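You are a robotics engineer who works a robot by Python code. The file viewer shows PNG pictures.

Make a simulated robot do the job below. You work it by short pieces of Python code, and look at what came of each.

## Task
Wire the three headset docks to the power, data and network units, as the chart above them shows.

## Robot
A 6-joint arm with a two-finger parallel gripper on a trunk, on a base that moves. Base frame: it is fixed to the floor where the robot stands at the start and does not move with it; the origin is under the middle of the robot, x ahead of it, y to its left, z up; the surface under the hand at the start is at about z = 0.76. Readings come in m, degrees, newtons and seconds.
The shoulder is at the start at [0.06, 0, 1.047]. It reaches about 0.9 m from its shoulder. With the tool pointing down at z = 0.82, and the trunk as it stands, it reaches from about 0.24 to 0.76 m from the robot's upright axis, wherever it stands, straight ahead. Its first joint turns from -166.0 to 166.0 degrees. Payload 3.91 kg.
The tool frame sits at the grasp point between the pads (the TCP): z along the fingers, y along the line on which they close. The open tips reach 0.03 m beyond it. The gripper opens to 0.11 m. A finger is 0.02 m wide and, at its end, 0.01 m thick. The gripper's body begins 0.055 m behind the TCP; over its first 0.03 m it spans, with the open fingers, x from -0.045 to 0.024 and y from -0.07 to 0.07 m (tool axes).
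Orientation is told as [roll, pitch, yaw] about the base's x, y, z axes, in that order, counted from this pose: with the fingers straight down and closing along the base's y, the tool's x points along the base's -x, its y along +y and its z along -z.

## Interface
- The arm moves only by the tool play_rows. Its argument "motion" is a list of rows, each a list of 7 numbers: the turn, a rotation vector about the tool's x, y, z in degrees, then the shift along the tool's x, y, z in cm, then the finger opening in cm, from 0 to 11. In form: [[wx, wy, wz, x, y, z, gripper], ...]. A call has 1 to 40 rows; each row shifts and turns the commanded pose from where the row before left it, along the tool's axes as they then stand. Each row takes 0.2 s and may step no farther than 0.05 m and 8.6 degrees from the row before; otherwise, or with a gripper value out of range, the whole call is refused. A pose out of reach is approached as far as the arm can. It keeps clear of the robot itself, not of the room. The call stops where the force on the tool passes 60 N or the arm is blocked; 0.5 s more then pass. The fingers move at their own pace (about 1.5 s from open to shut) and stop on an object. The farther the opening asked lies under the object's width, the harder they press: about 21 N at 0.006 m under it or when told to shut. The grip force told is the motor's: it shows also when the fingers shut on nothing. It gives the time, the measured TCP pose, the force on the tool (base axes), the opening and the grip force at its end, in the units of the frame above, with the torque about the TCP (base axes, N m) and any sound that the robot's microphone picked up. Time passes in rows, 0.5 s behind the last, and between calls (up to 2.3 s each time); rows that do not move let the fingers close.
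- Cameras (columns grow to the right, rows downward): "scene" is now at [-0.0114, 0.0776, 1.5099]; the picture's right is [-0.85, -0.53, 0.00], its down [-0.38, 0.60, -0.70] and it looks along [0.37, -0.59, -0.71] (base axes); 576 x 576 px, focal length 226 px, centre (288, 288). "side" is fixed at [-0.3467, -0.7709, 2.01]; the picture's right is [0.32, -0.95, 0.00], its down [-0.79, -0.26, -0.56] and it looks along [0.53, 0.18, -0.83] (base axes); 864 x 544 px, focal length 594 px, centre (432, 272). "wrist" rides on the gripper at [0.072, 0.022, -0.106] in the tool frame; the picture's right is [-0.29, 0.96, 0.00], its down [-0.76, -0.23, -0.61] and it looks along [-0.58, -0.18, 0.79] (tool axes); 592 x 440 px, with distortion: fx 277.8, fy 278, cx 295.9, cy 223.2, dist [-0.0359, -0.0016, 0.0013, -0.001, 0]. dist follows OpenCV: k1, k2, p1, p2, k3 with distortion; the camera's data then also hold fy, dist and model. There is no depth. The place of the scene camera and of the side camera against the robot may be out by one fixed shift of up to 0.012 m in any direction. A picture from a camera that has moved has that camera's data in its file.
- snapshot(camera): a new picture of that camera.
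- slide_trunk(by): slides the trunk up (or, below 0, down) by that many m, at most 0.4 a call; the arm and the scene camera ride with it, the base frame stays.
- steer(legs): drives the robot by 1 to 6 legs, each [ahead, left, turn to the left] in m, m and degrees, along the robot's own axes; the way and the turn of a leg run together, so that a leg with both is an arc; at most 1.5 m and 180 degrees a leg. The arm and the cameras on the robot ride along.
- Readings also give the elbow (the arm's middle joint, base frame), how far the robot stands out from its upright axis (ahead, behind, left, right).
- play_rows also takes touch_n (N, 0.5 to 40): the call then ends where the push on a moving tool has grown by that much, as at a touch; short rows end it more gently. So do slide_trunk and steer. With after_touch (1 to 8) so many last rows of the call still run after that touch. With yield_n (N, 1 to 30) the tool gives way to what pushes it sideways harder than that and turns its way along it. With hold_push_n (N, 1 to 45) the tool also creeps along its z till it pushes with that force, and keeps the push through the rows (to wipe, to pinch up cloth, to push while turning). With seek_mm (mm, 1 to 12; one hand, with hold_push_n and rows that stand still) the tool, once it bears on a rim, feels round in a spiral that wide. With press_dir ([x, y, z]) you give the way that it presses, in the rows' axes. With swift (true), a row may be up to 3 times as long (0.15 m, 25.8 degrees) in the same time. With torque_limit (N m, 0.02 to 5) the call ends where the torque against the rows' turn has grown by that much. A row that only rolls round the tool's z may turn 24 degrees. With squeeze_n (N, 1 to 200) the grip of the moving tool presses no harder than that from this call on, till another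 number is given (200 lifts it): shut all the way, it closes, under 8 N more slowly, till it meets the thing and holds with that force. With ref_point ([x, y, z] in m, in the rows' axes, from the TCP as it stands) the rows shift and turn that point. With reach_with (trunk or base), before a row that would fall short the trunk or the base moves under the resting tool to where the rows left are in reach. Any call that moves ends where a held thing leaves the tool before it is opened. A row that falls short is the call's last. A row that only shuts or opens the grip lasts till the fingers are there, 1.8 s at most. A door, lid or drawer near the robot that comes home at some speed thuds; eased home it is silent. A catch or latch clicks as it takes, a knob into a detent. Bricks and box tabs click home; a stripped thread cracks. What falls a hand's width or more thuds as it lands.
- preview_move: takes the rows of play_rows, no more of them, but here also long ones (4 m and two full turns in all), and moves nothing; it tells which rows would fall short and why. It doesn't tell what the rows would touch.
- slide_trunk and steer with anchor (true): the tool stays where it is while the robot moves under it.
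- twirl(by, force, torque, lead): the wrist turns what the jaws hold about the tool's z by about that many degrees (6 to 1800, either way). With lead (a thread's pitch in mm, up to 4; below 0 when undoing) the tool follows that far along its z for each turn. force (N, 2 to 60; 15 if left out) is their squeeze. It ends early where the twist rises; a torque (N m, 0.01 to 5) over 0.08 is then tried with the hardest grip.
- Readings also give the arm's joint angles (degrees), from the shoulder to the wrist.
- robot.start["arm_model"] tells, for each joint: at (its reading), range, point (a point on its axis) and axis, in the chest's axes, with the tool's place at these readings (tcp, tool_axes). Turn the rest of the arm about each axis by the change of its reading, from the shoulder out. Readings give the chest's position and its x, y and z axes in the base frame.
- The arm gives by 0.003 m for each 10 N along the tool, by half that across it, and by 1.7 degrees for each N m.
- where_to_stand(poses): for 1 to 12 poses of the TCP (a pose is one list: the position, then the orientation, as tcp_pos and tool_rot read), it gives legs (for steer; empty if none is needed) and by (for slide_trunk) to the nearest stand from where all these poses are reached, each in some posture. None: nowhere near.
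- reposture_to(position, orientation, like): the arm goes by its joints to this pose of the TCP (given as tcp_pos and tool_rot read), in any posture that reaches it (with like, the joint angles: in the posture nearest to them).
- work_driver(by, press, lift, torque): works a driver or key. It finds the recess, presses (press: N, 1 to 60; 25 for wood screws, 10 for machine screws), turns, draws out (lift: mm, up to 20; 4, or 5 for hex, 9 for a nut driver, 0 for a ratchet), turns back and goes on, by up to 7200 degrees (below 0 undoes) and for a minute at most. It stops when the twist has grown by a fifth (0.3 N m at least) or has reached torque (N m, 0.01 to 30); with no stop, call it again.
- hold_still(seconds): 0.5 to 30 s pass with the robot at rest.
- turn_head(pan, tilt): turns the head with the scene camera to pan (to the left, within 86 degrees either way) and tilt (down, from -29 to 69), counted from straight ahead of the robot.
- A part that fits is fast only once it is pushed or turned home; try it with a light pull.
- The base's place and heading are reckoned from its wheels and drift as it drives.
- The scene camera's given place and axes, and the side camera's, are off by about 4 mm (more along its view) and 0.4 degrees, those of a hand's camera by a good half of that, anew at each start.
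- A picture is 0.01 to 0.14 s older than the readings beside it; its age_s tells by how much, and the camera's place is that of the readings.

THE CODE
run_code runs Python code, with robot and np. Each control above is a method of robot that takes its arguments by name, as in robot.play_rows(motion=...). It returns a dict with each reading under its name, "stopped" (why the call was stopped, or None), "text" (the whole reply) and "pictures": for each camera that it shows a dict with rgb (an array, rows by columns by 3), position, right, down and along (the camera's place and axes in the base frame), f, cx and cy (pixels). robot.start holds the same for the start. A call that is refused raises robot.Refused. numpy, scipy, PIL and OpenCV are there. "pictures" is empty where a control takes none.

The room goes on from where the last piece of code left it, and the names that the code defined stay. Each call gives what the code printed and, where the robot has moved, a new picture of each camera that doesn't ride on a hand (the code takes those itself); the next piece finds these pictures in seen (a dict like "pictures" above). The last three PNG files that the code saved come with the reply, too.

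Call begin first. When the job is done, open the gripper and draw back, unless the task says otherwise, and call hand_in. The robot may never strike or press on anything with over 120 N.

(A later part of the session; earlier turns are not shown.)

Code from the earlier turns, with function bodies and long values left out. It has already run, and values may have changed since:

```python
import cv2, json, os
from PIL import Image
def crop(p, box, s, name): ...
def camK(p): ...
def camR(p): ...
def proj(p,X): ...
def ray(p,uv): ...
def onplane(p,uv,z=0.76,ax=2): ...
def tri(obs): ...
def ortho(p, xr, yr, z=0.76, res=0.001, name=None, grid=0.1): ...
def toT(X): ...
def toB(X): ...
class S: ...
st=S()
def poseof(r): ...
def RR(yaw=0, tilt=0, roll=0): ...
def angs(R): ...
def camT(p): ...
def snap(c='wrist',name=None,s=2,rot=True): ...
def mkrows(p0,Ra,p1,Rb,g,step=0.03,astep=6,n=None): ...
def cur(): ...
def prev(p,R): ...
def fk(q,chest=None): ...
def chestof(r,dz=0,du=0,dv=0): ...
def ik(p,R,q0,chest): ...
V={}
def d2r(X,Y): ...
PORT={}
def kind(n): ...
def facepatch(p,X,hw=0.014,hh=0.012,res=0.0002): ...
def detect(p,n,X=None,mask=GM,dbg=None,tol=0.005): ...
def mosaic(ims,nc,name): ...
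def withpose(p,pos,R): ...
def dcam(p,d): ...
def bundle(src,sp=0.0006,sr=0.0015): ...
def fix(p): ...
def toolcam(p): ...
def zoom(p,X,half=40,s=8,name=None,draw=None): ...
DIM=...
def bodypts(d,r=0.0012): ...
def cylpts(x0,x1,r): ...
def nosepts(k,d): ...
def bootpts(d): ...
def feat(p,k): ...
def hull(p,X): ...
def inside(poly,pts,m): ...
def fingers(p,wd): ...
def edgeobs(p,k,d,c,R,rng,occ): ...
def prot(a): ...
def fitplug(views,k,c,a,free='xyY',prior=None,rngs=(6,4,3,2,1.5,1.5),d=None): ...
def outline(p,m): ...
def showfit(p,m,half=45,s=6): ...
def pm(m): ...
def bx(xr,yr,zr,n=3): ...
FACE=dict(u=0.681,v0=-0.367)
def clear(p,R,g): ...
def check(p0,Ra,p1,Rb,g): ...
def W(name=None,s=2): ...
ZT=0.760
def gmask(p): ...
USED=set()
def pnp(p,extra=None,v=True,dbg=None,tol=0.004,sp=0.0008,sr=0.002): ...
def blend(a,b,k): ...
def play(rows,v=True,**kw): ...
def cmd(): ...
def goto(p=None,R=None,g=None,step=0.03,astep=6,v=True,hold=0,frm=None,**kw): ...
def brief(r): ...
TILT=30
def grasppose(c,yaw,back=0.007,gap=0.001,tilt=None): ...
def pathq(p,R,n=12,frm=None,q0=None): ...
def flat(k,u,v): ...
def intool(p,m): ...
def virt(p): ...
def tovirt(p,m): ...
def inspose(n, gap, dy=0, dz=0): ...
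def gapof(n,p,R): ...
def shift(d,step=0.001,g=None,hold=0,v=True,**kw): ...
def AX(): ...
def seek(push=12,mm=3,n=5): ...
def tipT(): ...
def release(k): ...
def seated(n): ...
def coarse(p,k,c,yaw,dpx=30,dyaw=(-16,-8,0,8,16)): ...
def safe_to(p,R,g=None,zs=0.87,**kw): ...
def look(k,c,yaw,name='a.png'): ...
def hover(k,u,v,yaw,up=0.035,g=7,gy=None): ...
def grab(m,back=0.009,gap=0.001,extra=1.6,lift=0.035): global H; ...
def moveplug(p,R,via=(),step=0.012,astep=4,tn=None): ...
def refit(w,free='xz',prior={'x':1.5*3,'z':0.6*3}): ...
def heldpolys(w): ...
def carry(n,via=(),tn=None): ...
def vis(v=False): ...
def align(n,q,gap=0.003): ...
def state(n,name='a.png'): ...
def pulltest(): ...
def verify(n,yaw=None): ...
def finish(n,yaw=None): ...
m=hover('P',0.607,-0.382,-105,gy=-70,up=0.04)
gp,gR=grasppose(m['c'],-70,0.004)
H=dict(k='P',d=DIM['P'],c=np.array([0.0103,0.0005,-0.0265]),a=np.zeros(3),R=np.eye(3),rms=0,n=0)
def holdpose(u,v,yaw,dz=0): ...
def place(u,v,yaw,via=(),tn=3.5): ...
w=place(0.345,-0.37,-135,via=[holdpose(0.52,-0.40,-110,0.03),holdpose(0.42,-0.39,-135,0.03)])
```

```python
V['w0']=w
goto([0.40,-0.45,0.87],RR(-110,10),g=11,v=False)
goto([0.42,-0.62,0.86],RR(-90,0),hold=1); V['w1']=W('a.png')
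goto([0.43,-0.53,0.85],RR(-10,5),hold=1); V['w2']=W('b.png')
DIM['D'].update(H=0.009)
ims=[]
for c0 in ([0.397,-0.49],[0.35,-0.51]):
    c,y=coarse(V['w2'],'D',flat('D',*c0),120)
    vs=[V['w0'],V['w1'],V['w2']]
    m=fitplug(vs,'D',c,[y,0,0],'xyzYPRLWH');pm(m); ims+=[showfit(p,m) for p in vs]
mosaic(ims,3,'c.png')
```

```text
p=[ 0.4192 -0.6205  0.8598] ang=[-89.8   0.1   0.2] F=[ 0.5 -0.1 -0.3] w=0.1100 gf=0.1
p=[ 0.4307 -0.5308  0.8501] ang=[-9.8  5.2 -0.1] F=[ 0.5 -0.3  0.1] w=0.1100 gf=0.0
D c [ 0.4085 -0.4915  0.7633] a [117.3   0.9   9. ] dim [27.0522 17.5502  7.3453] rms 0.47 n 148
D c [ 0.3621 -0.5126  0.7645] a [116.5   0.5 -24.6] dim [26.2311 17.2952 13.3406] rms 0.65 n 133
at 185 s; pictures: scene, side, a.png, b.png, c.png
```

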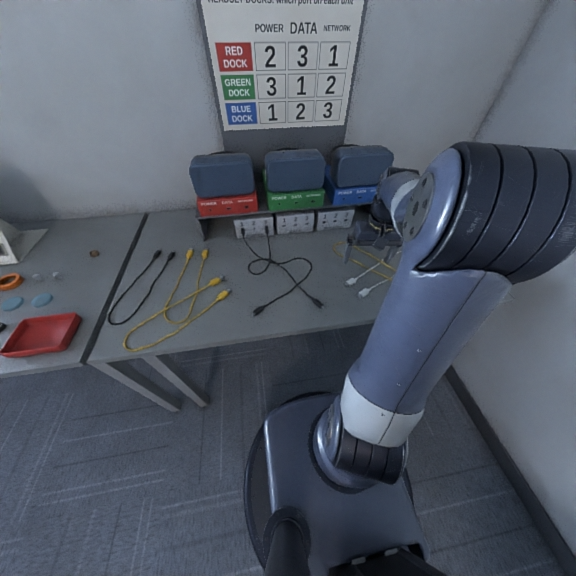

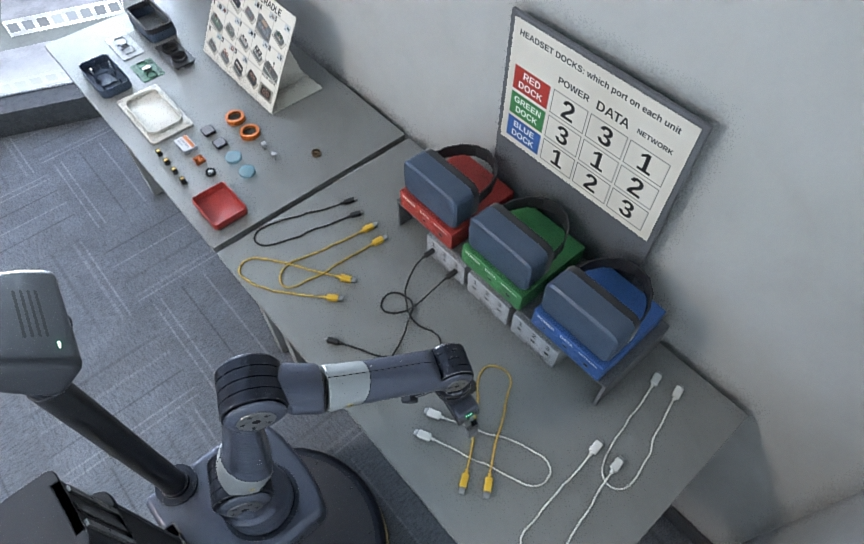

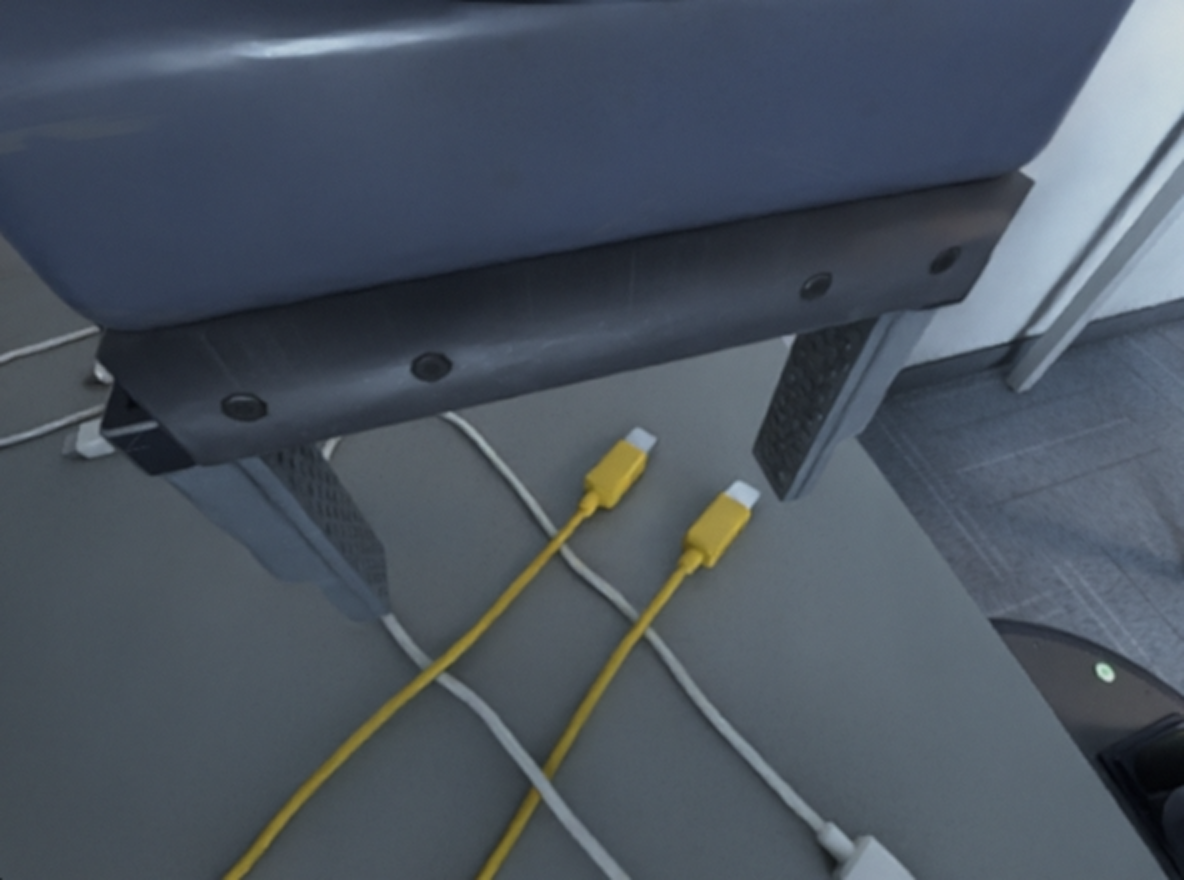

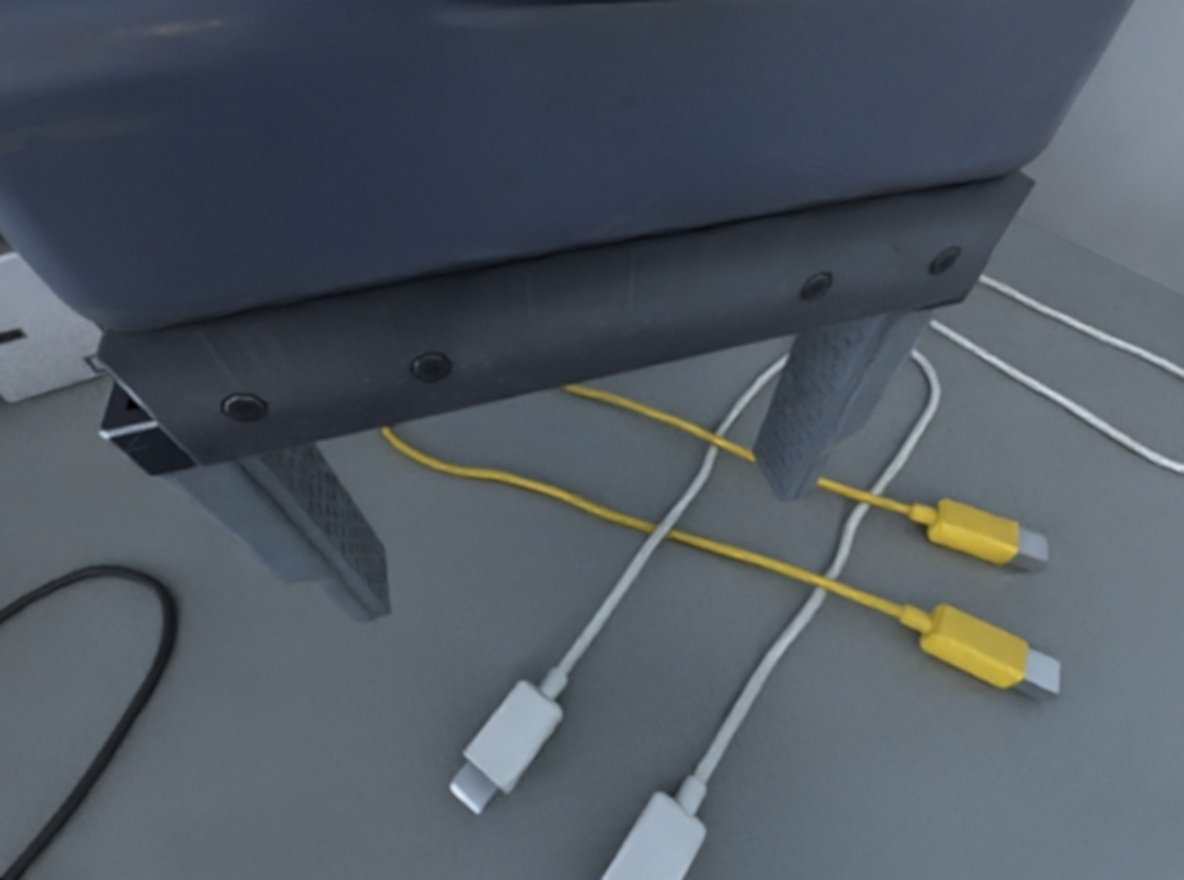

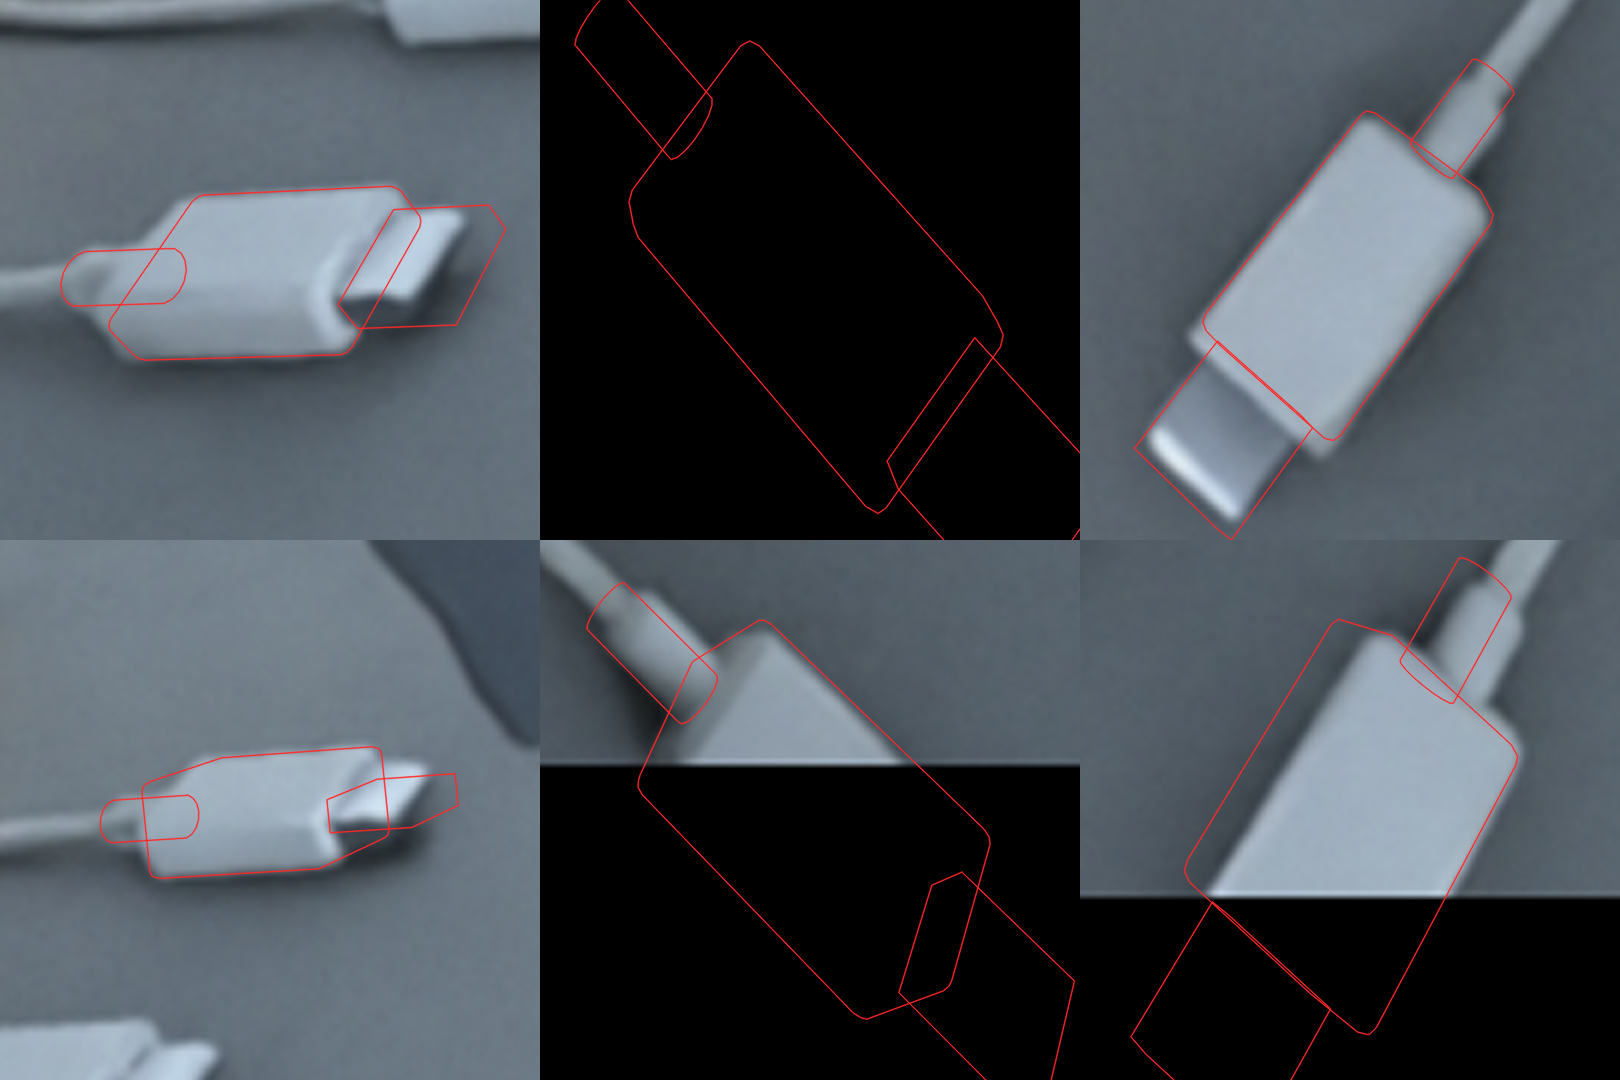

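```python
DIM['D'].update(L=0.028,W=0.017,H=0.010,l=0.0095)
m=fitplug([V['w0'],V['w2']],'D',[0.4085,-0.4915,0.765],[117,0,0],'xyzYWH');pm(m)
mosaic([showfit(p,m) for p in (V['w0'],V['w2'])],2,'c.png')
a=onplane(V['w2'],[d2r(932,515),d2r(1018,540)],0.766); print(a, np.degrees(np.arctan2(*(a[1]-a[0])[1::-1])))
m=hover('N',*a.mean(0)[:2],-150)
```

```text
D c [ 0.4086 -0.4919  0.7633] a [117.2   0.    0. ] dim [28.     16.9597  9.1911] rms 0.54 n 152
[[ 0.4047 -0.6694  0.766 ]
 [ 0.3804 -0.6897  0.766 ]] -139.97636499710805
N c [ 0.3912 -0.6757  0.766 ] a [-142.7    0.     0. ] dim [28. 15. 12.] rms 0.21 n 90
at 193 s; pictures: scene, side, c.png, a.png, b.png
```

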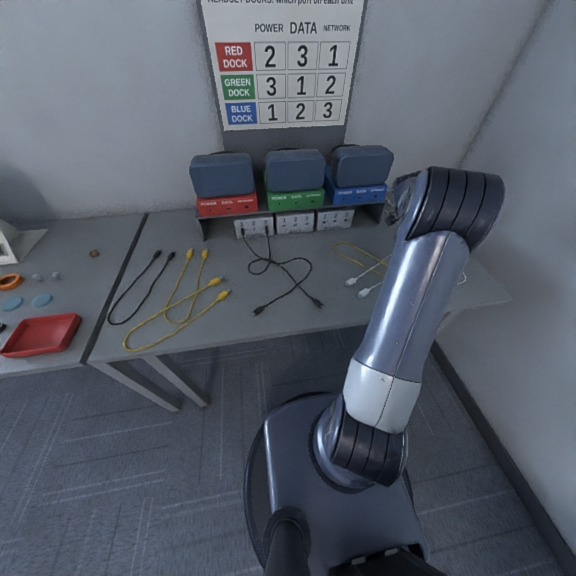

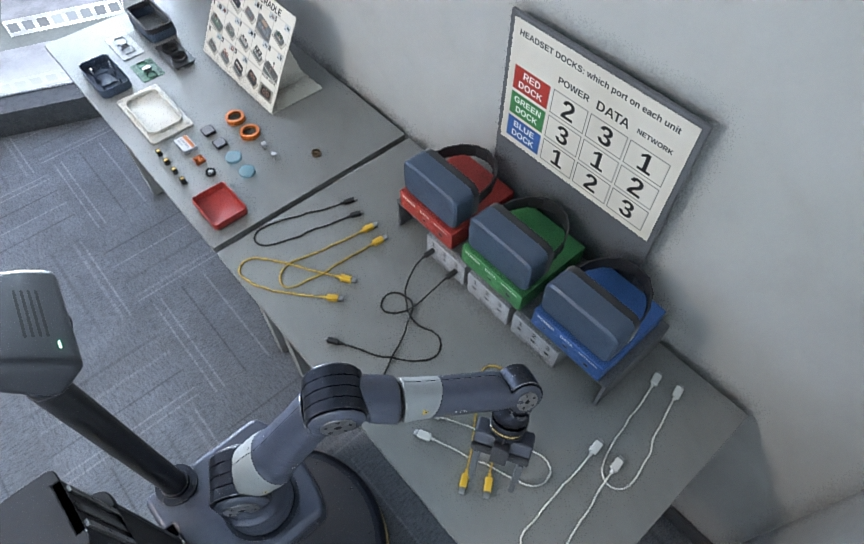

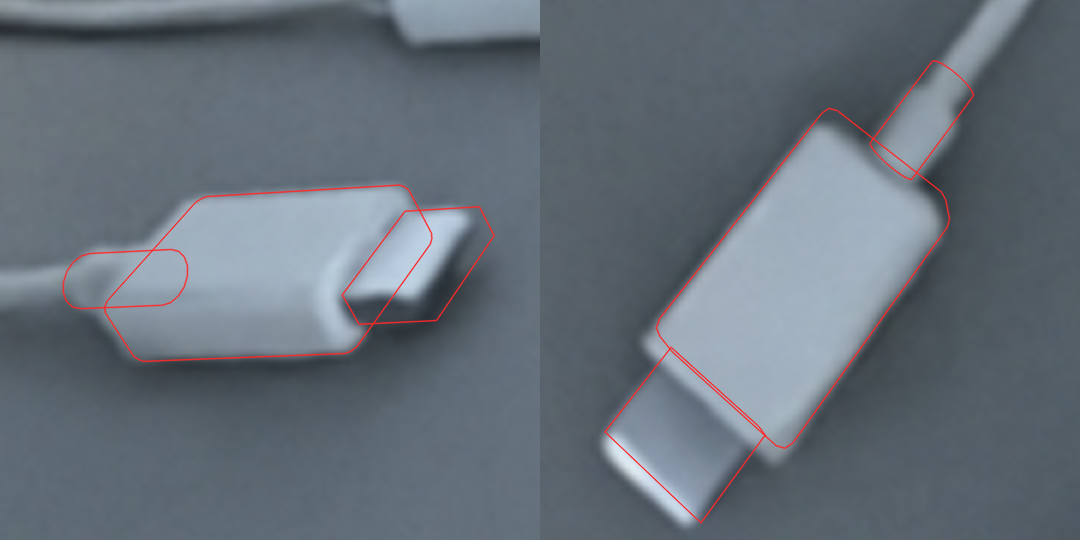

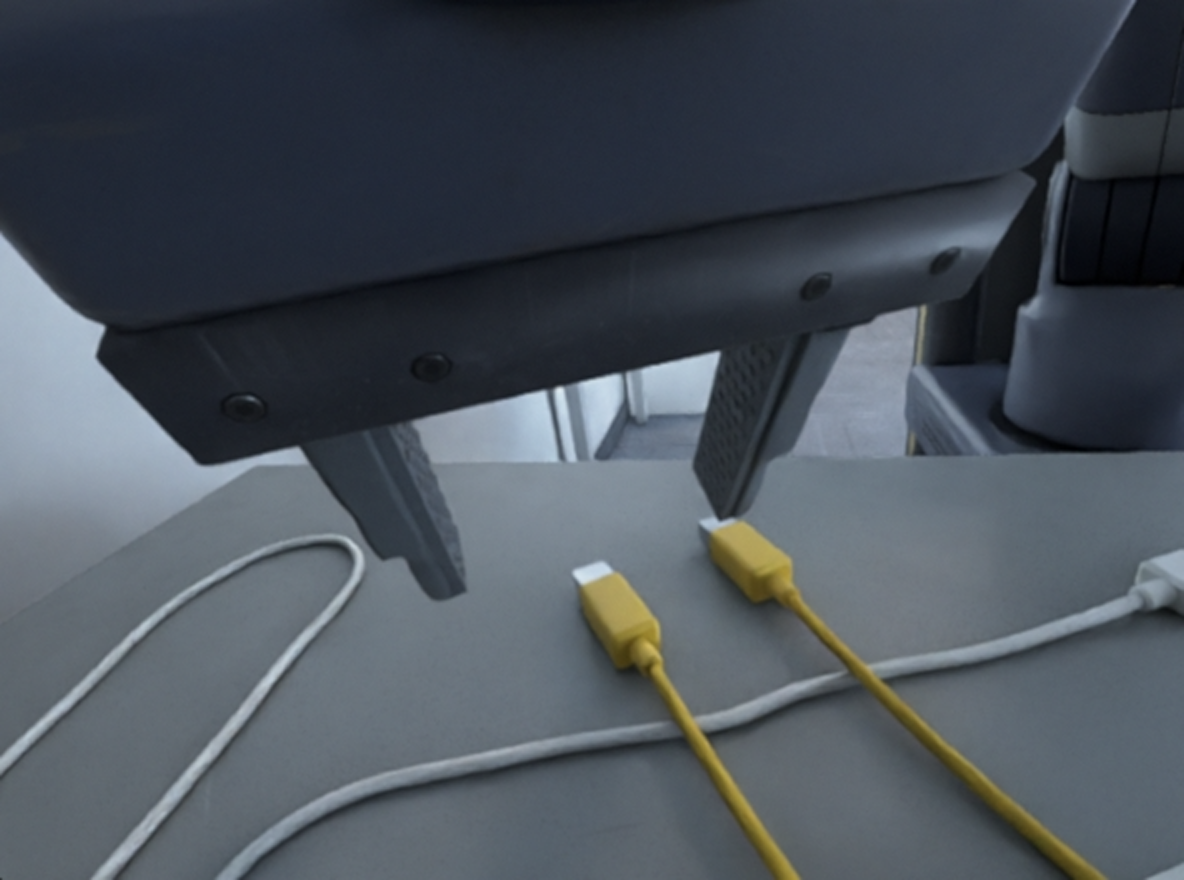

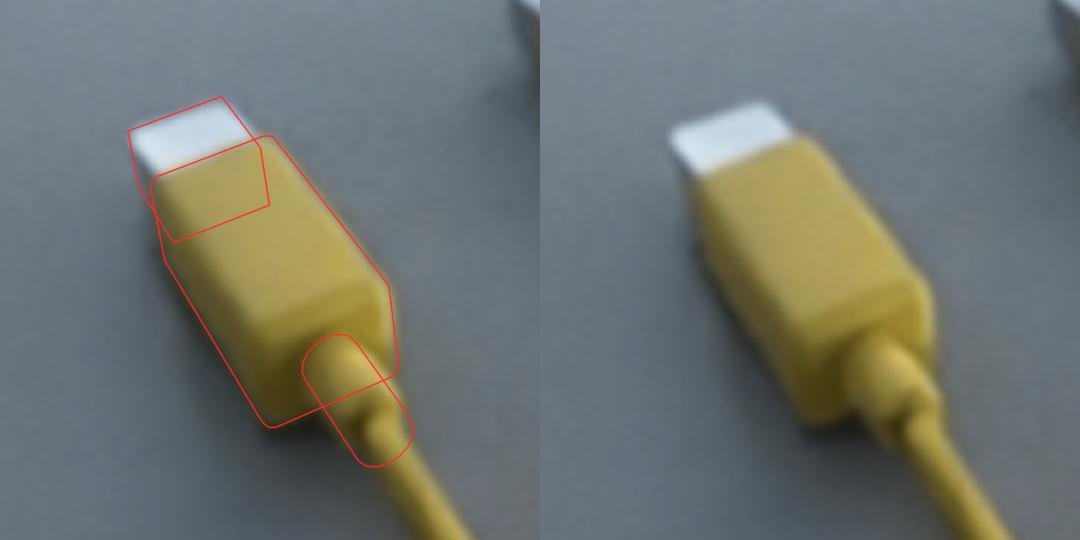

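```python
APEX=0.0315
DIM['D'].update(H=0.0095); DIM['N'].update(l=0.0105)
def grab(m,back=0.008,extra=1.6,lift=0.035,gy=None):
    global H
    k=m['k']; g=DIM[k]['W']*100+extra
    gp,gR=grasppose(m['c'],m['a'][0] if gy is None else gy,back,0)
    goto(gp+[0,0,0.022],gR,g=g,hold=2,v=False); goto(gp+[0,0,0.007],gR,v=False,step=0.004,touch_n=3)
    r=goto(gp-[0,0,0.004],gR,step=0.001,touch_n=2.5,v=False)
    w1=W(); h=tovirt(w1,m); z=w1['tcp'][2]
    h['c'][2]=-APEX+DIM[k]['H']/2
    h=fitplug([virt(w1)],k,h['c'],[h['a'][0],0,0],'xyY',rngs=(5,3,2,1.5,1.5)); pm(h)
    if not r['stopped'] or z>ZT+APEX+0.0022:
        Image.fromarray(showfit(virt(w1),h)).save('a.png'); raise Exception('touch height %.4f'%z)
    play([[0,0,0,0,0,0,0]]*3); w2=W()
    H=dict(h); H['c']=np.array([h['c'][0],0.0005,h['c'][2]]); H['a']=np.zeros(3); H['R']=np.eye(3)
    goto(gp+[0,0,lift],gR,step=0.008,hold=1,v=False); w3=W('b.png'); h3=refit(w3)
    mosaic([showfit(virt(w1),h),showfit(virt(w2),H),showfit(virt(w3),H)],3,'c.png'); print('z %.4f'%z)
    assert abs(st.r['gripper_width']-DIM[k]['W'])<0.0015
grab(m)
q,h=carry('N3',via=[holdpose(0.44,-0.69,-90,0.06),holdpose(0.54,-0.62,-30,0.06)])
```

```text
p=[ 0.4022 -0.667   0.7901] ang=[-142.6   30.     0. ] F=[-0.2 -0.2  0.2] w=0.0312 gf=0.0 | stopped in row 10: the force on the tool changed by as much as was asked; the commanded pose now lies on the row's line, as far along as the tool got
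N c [ 0.0144  0.0009 -0.0255] a [-1.  0.  0.] dim [28. 15. 12.] rms 0.27 n 87
p=[ 0.4022 -0.6671  0.7897] ang=[-142.6   30.1    0. ] F=[0.7 0.3 2.3] w=0.0138 gf=21.1 | mean force: [0.39, -0.16, 1.02]
inhand [-0.5  0.   0.9] N c [ 0.0139  0.0005 -0.0246] a [0. 0. 0.] dim [28. 15. 12.] rms 0.19 n 17
z 0.7907
p=[ 0.629  -0.5519  0.8239] ang=[ 0.1 30.   0.1] F=[-0.2 -0.3 -0.2] w=0.0139 gf=21.0 | mean force: [-0.22, -0.43, -0.27]
pnp D3 N1 N2 d [ 0.  -0.6  0.8] [ 0.03 -0.01 -0.02] res 0.05
inhand [-0.3  0.   0.8] N c [ 0.0141  0.0005 -0.0247] a [0. 0. 0.] dim [28. 15. 12.] rms 0.23 n 17
at 212 s; pictures: scene, side, c.png, a.png, b.png
```

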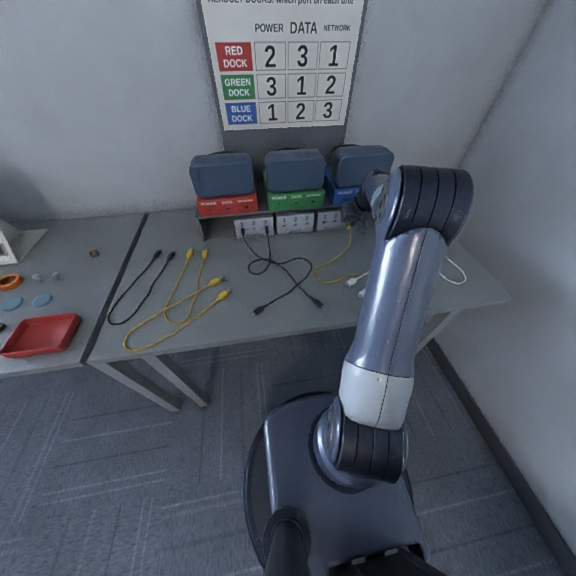

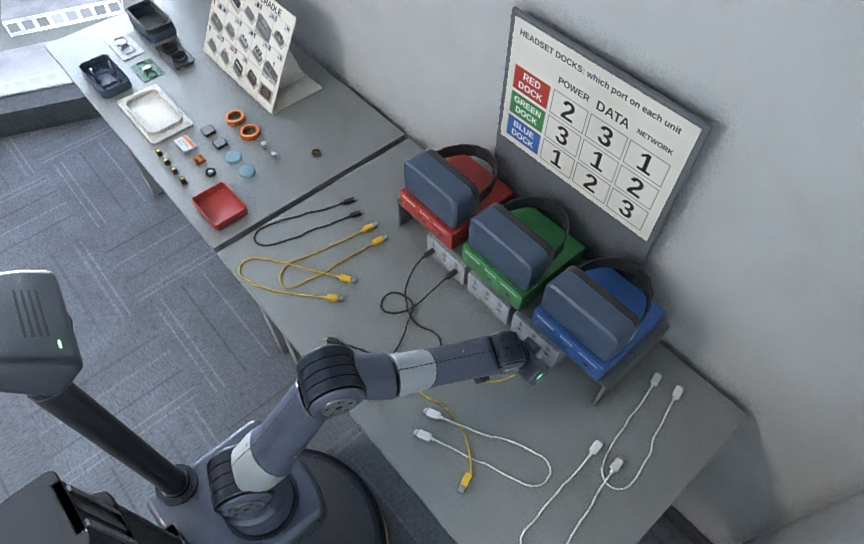

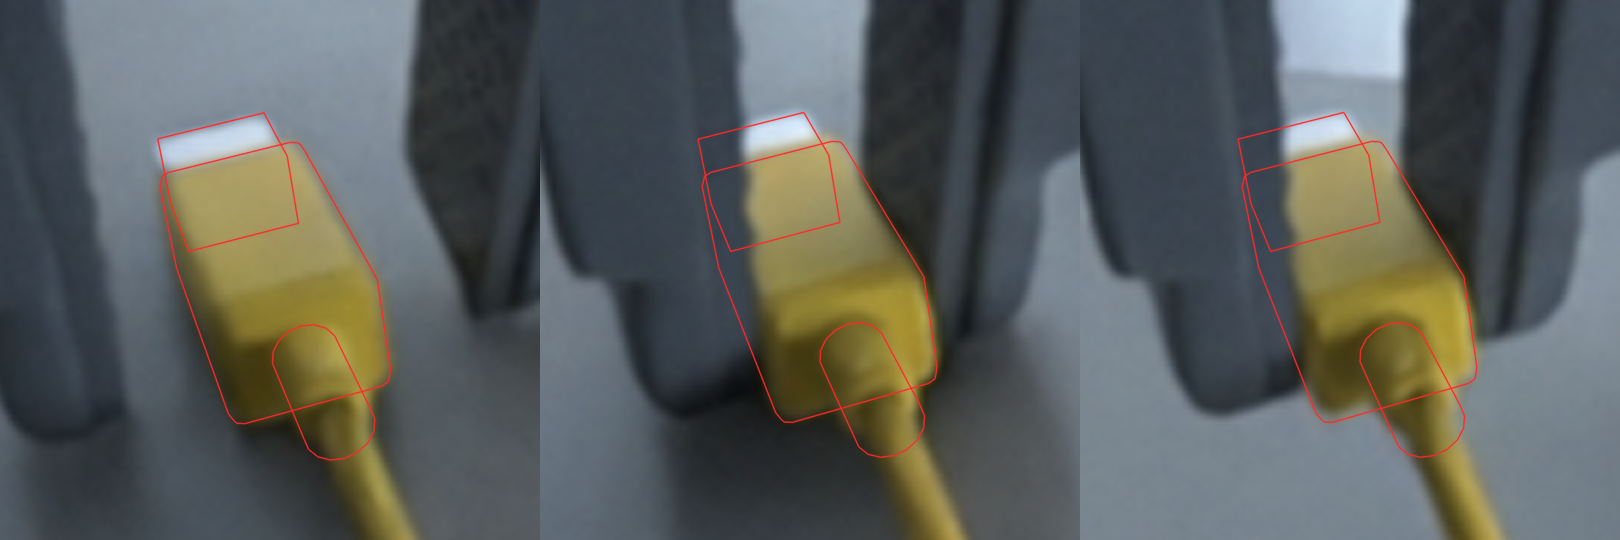

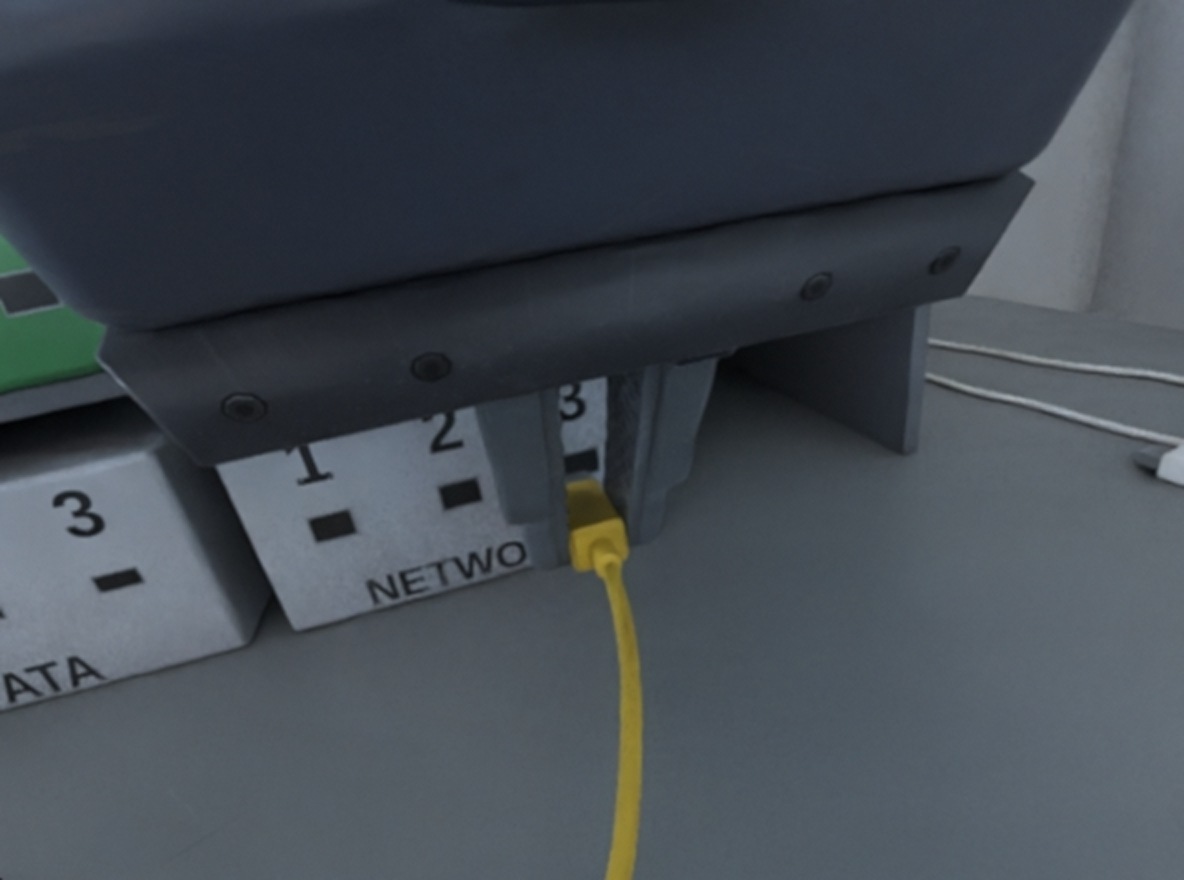

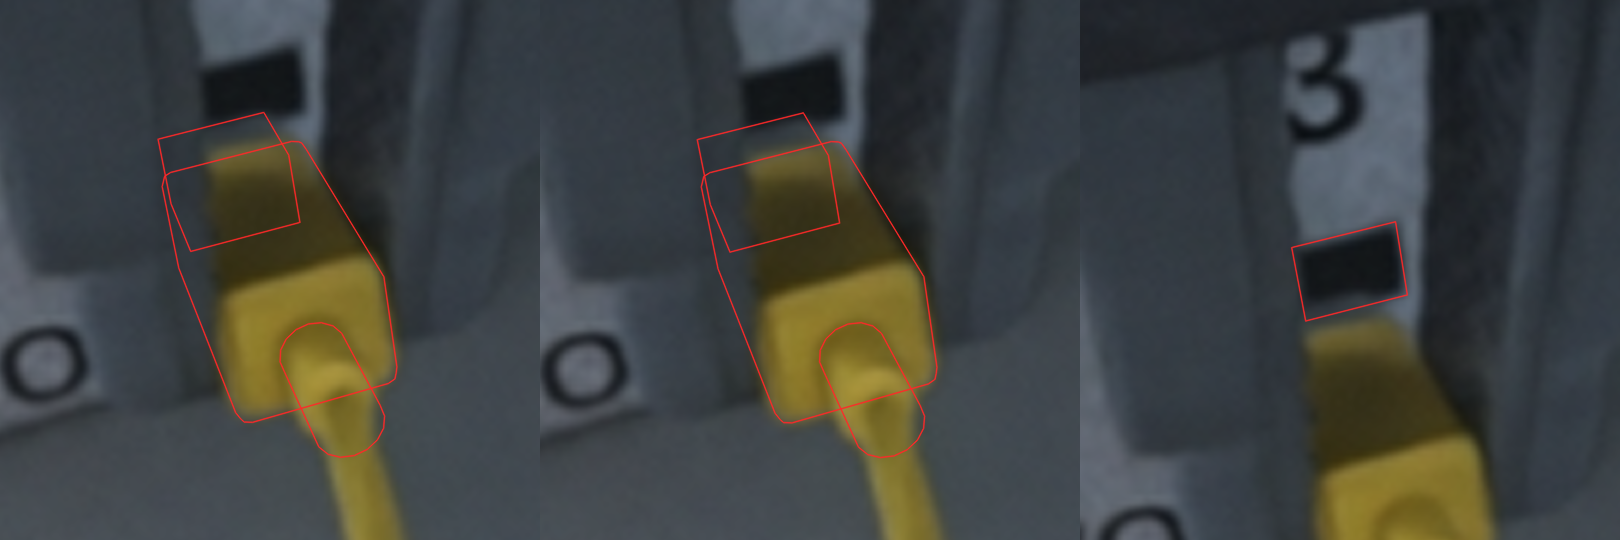

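```python
DIM['N'].update(W=0.0144); H['d']=DIM['N']; H['c'][2]=-0.0251
def insert(n,q,limits=(5,12,16)):
    align(n,q); heard=False
    for i,tn in enumerate(limits):
        r=shift(AX()*(0.017 if i==0 else 0.014),step=0.0008,touch_n=tn); e=state(n,None)
        if 'heard' in r['text']: heard=True; break
        if e[0]<2.0 and i>=1: print('on the rim'); break
        if e[0]>H['d']['l']*1000+4: break
    state(n); return heard
ok=insert('N3',q); print(ok)
```

```text
align [-3.4 -0.1 -0.4] [-0.4 29.9  0.2] 3
align [-3.3 -0.  -0.3] [-0.4 30.3 -0.3] 3
p=[ 0.6492 -0.5577  0.8222] ang=[-0.5 29.9 -0.5] F=[ 0.4 -1.1  0.5] w=0.0138 gf=21.0 | stopped in row 16: the force on the tool changed by as much as was asked; the commanded pose now lies on the row's line, as far along as the tool got
tip in port [ 6.5 -0.1  0. ] [-0.5 29.9 -0.4]
p=[ 0.6519 -0.5588  0.8236] ang=[-0.5 29.8 -0.5] F=[-0.  -0.4  0.8] w=0.0138 gf=21.3 | stopped in row 10: the force on the tool changed by as much as was asked; the commanded pose now lies on the row's line, as far along as the tool got
tip in port [ 9.2 -0.1  0. ] [-0.5 29.8 -0.4]
p=[ 0.6549 -0.5589  0.8221] ang=[-0.3 29.6 -0.3] F=[-4.3 -0.8  0.1] w=0.0138 gf=21.1 | heard: snap | stopped in row 13: the force on the tool changed by as much as was asked; the commanded pose now lies on the row's line, as far along as the tool got
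tip in port [12.7 -0.2 -0.4] [-0.3 29.6 -0.3]
tip in port [12.7 -0.2 -0.4] [-0.3 29.6 -0.3]
True
at 222 s; pictures: scene, side, a.png, b.png
```

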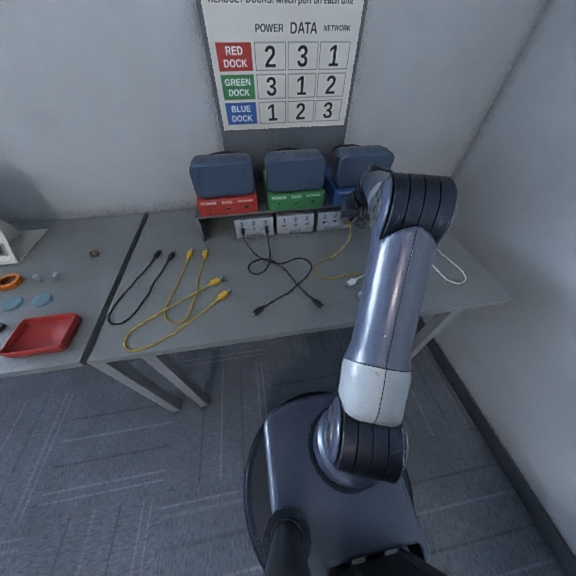

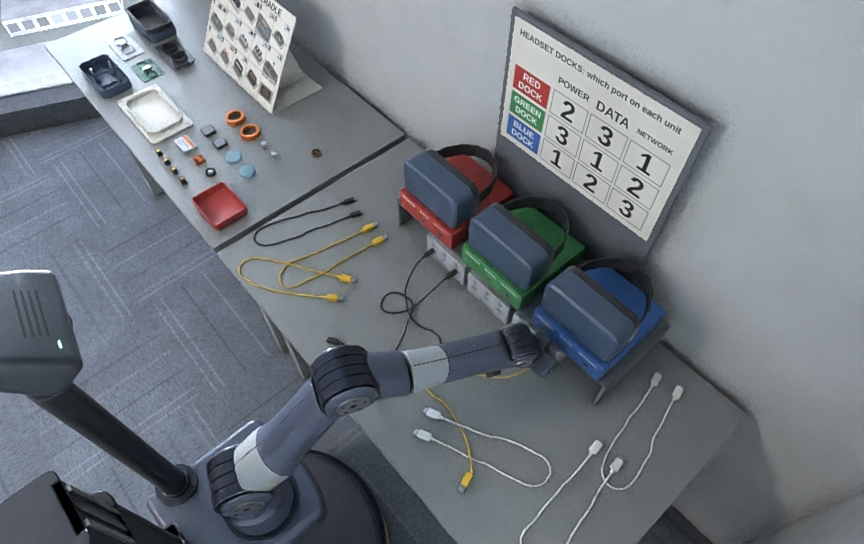

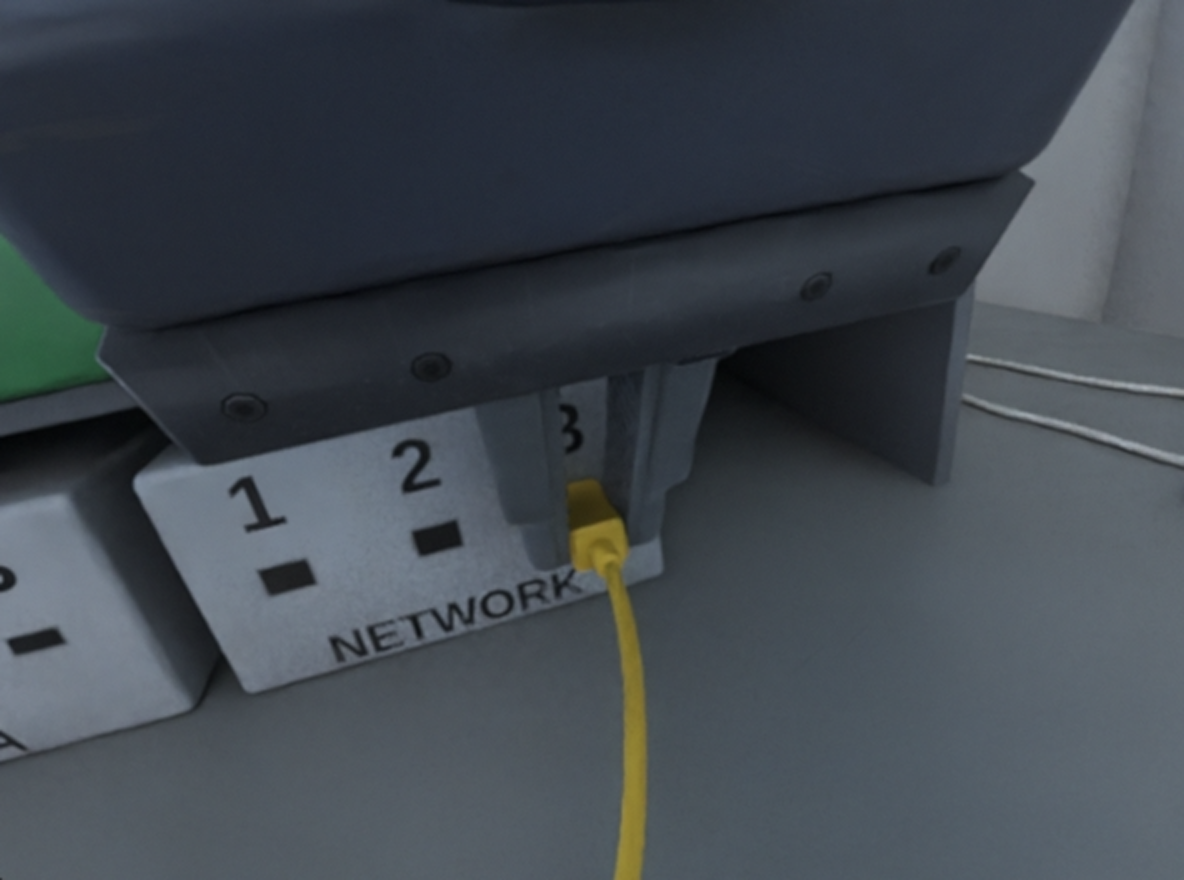

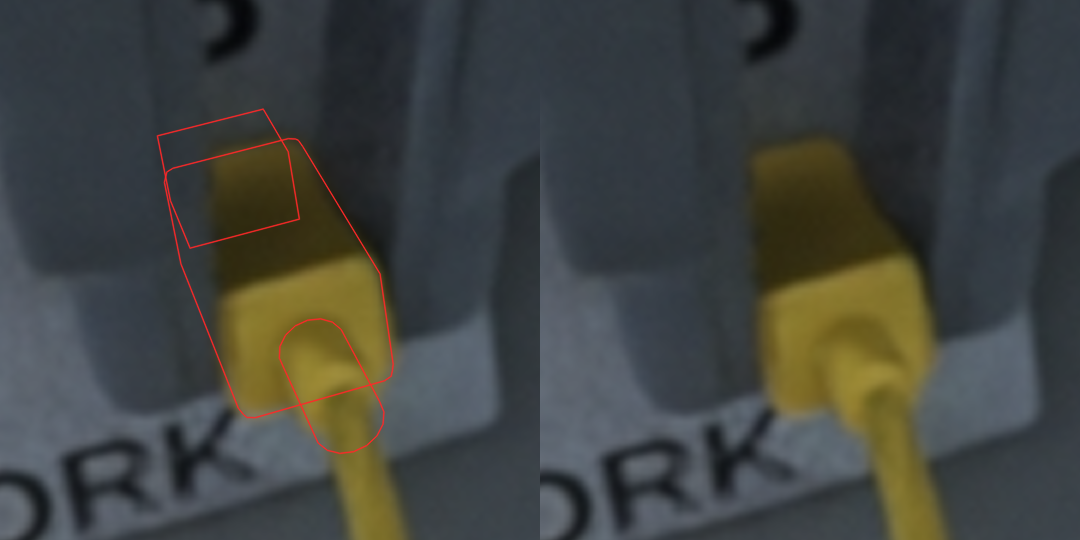

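```python
finish('N3'); os.replace('b.png','c.png')
m=hover('D',0.4086,-0.492,117)
```

```text
p=[ 0.6546 -0.5589  0.8218] ang=[-0.4 30.1 -0.5] F=[ 0.3 -1.7  0. ] w=0.0138 gf=20.9 | stopped in row 6: the force on the tool changed by as much as was asked; the commanded pose now lies on the row's line, as far along as the tool got
pull: stopped True moved mm [-0.6  0.  -0.1]
p=[ 0.6421 -0.5587  0.8584] ang=[-0.4 30.1  0. ] F=[-0.3  0.7 -0.6] w=0.0244 gf=0.1
pnp P2 N1 N2 rN d [0.  0.4 0.3] [-0.01  0.04 -0.02] res 0.17
N3 off seat mm [0.5 0.  0.6] pitch 0.6 65
D c [ 0.4057 -0.4893  0.7648] a [113.4   0.    0. ] dim [28.  17.   9.5] rms 0.64 n 84
at 235 s; pictures: scene, side, c.png, a.png, b.png
```

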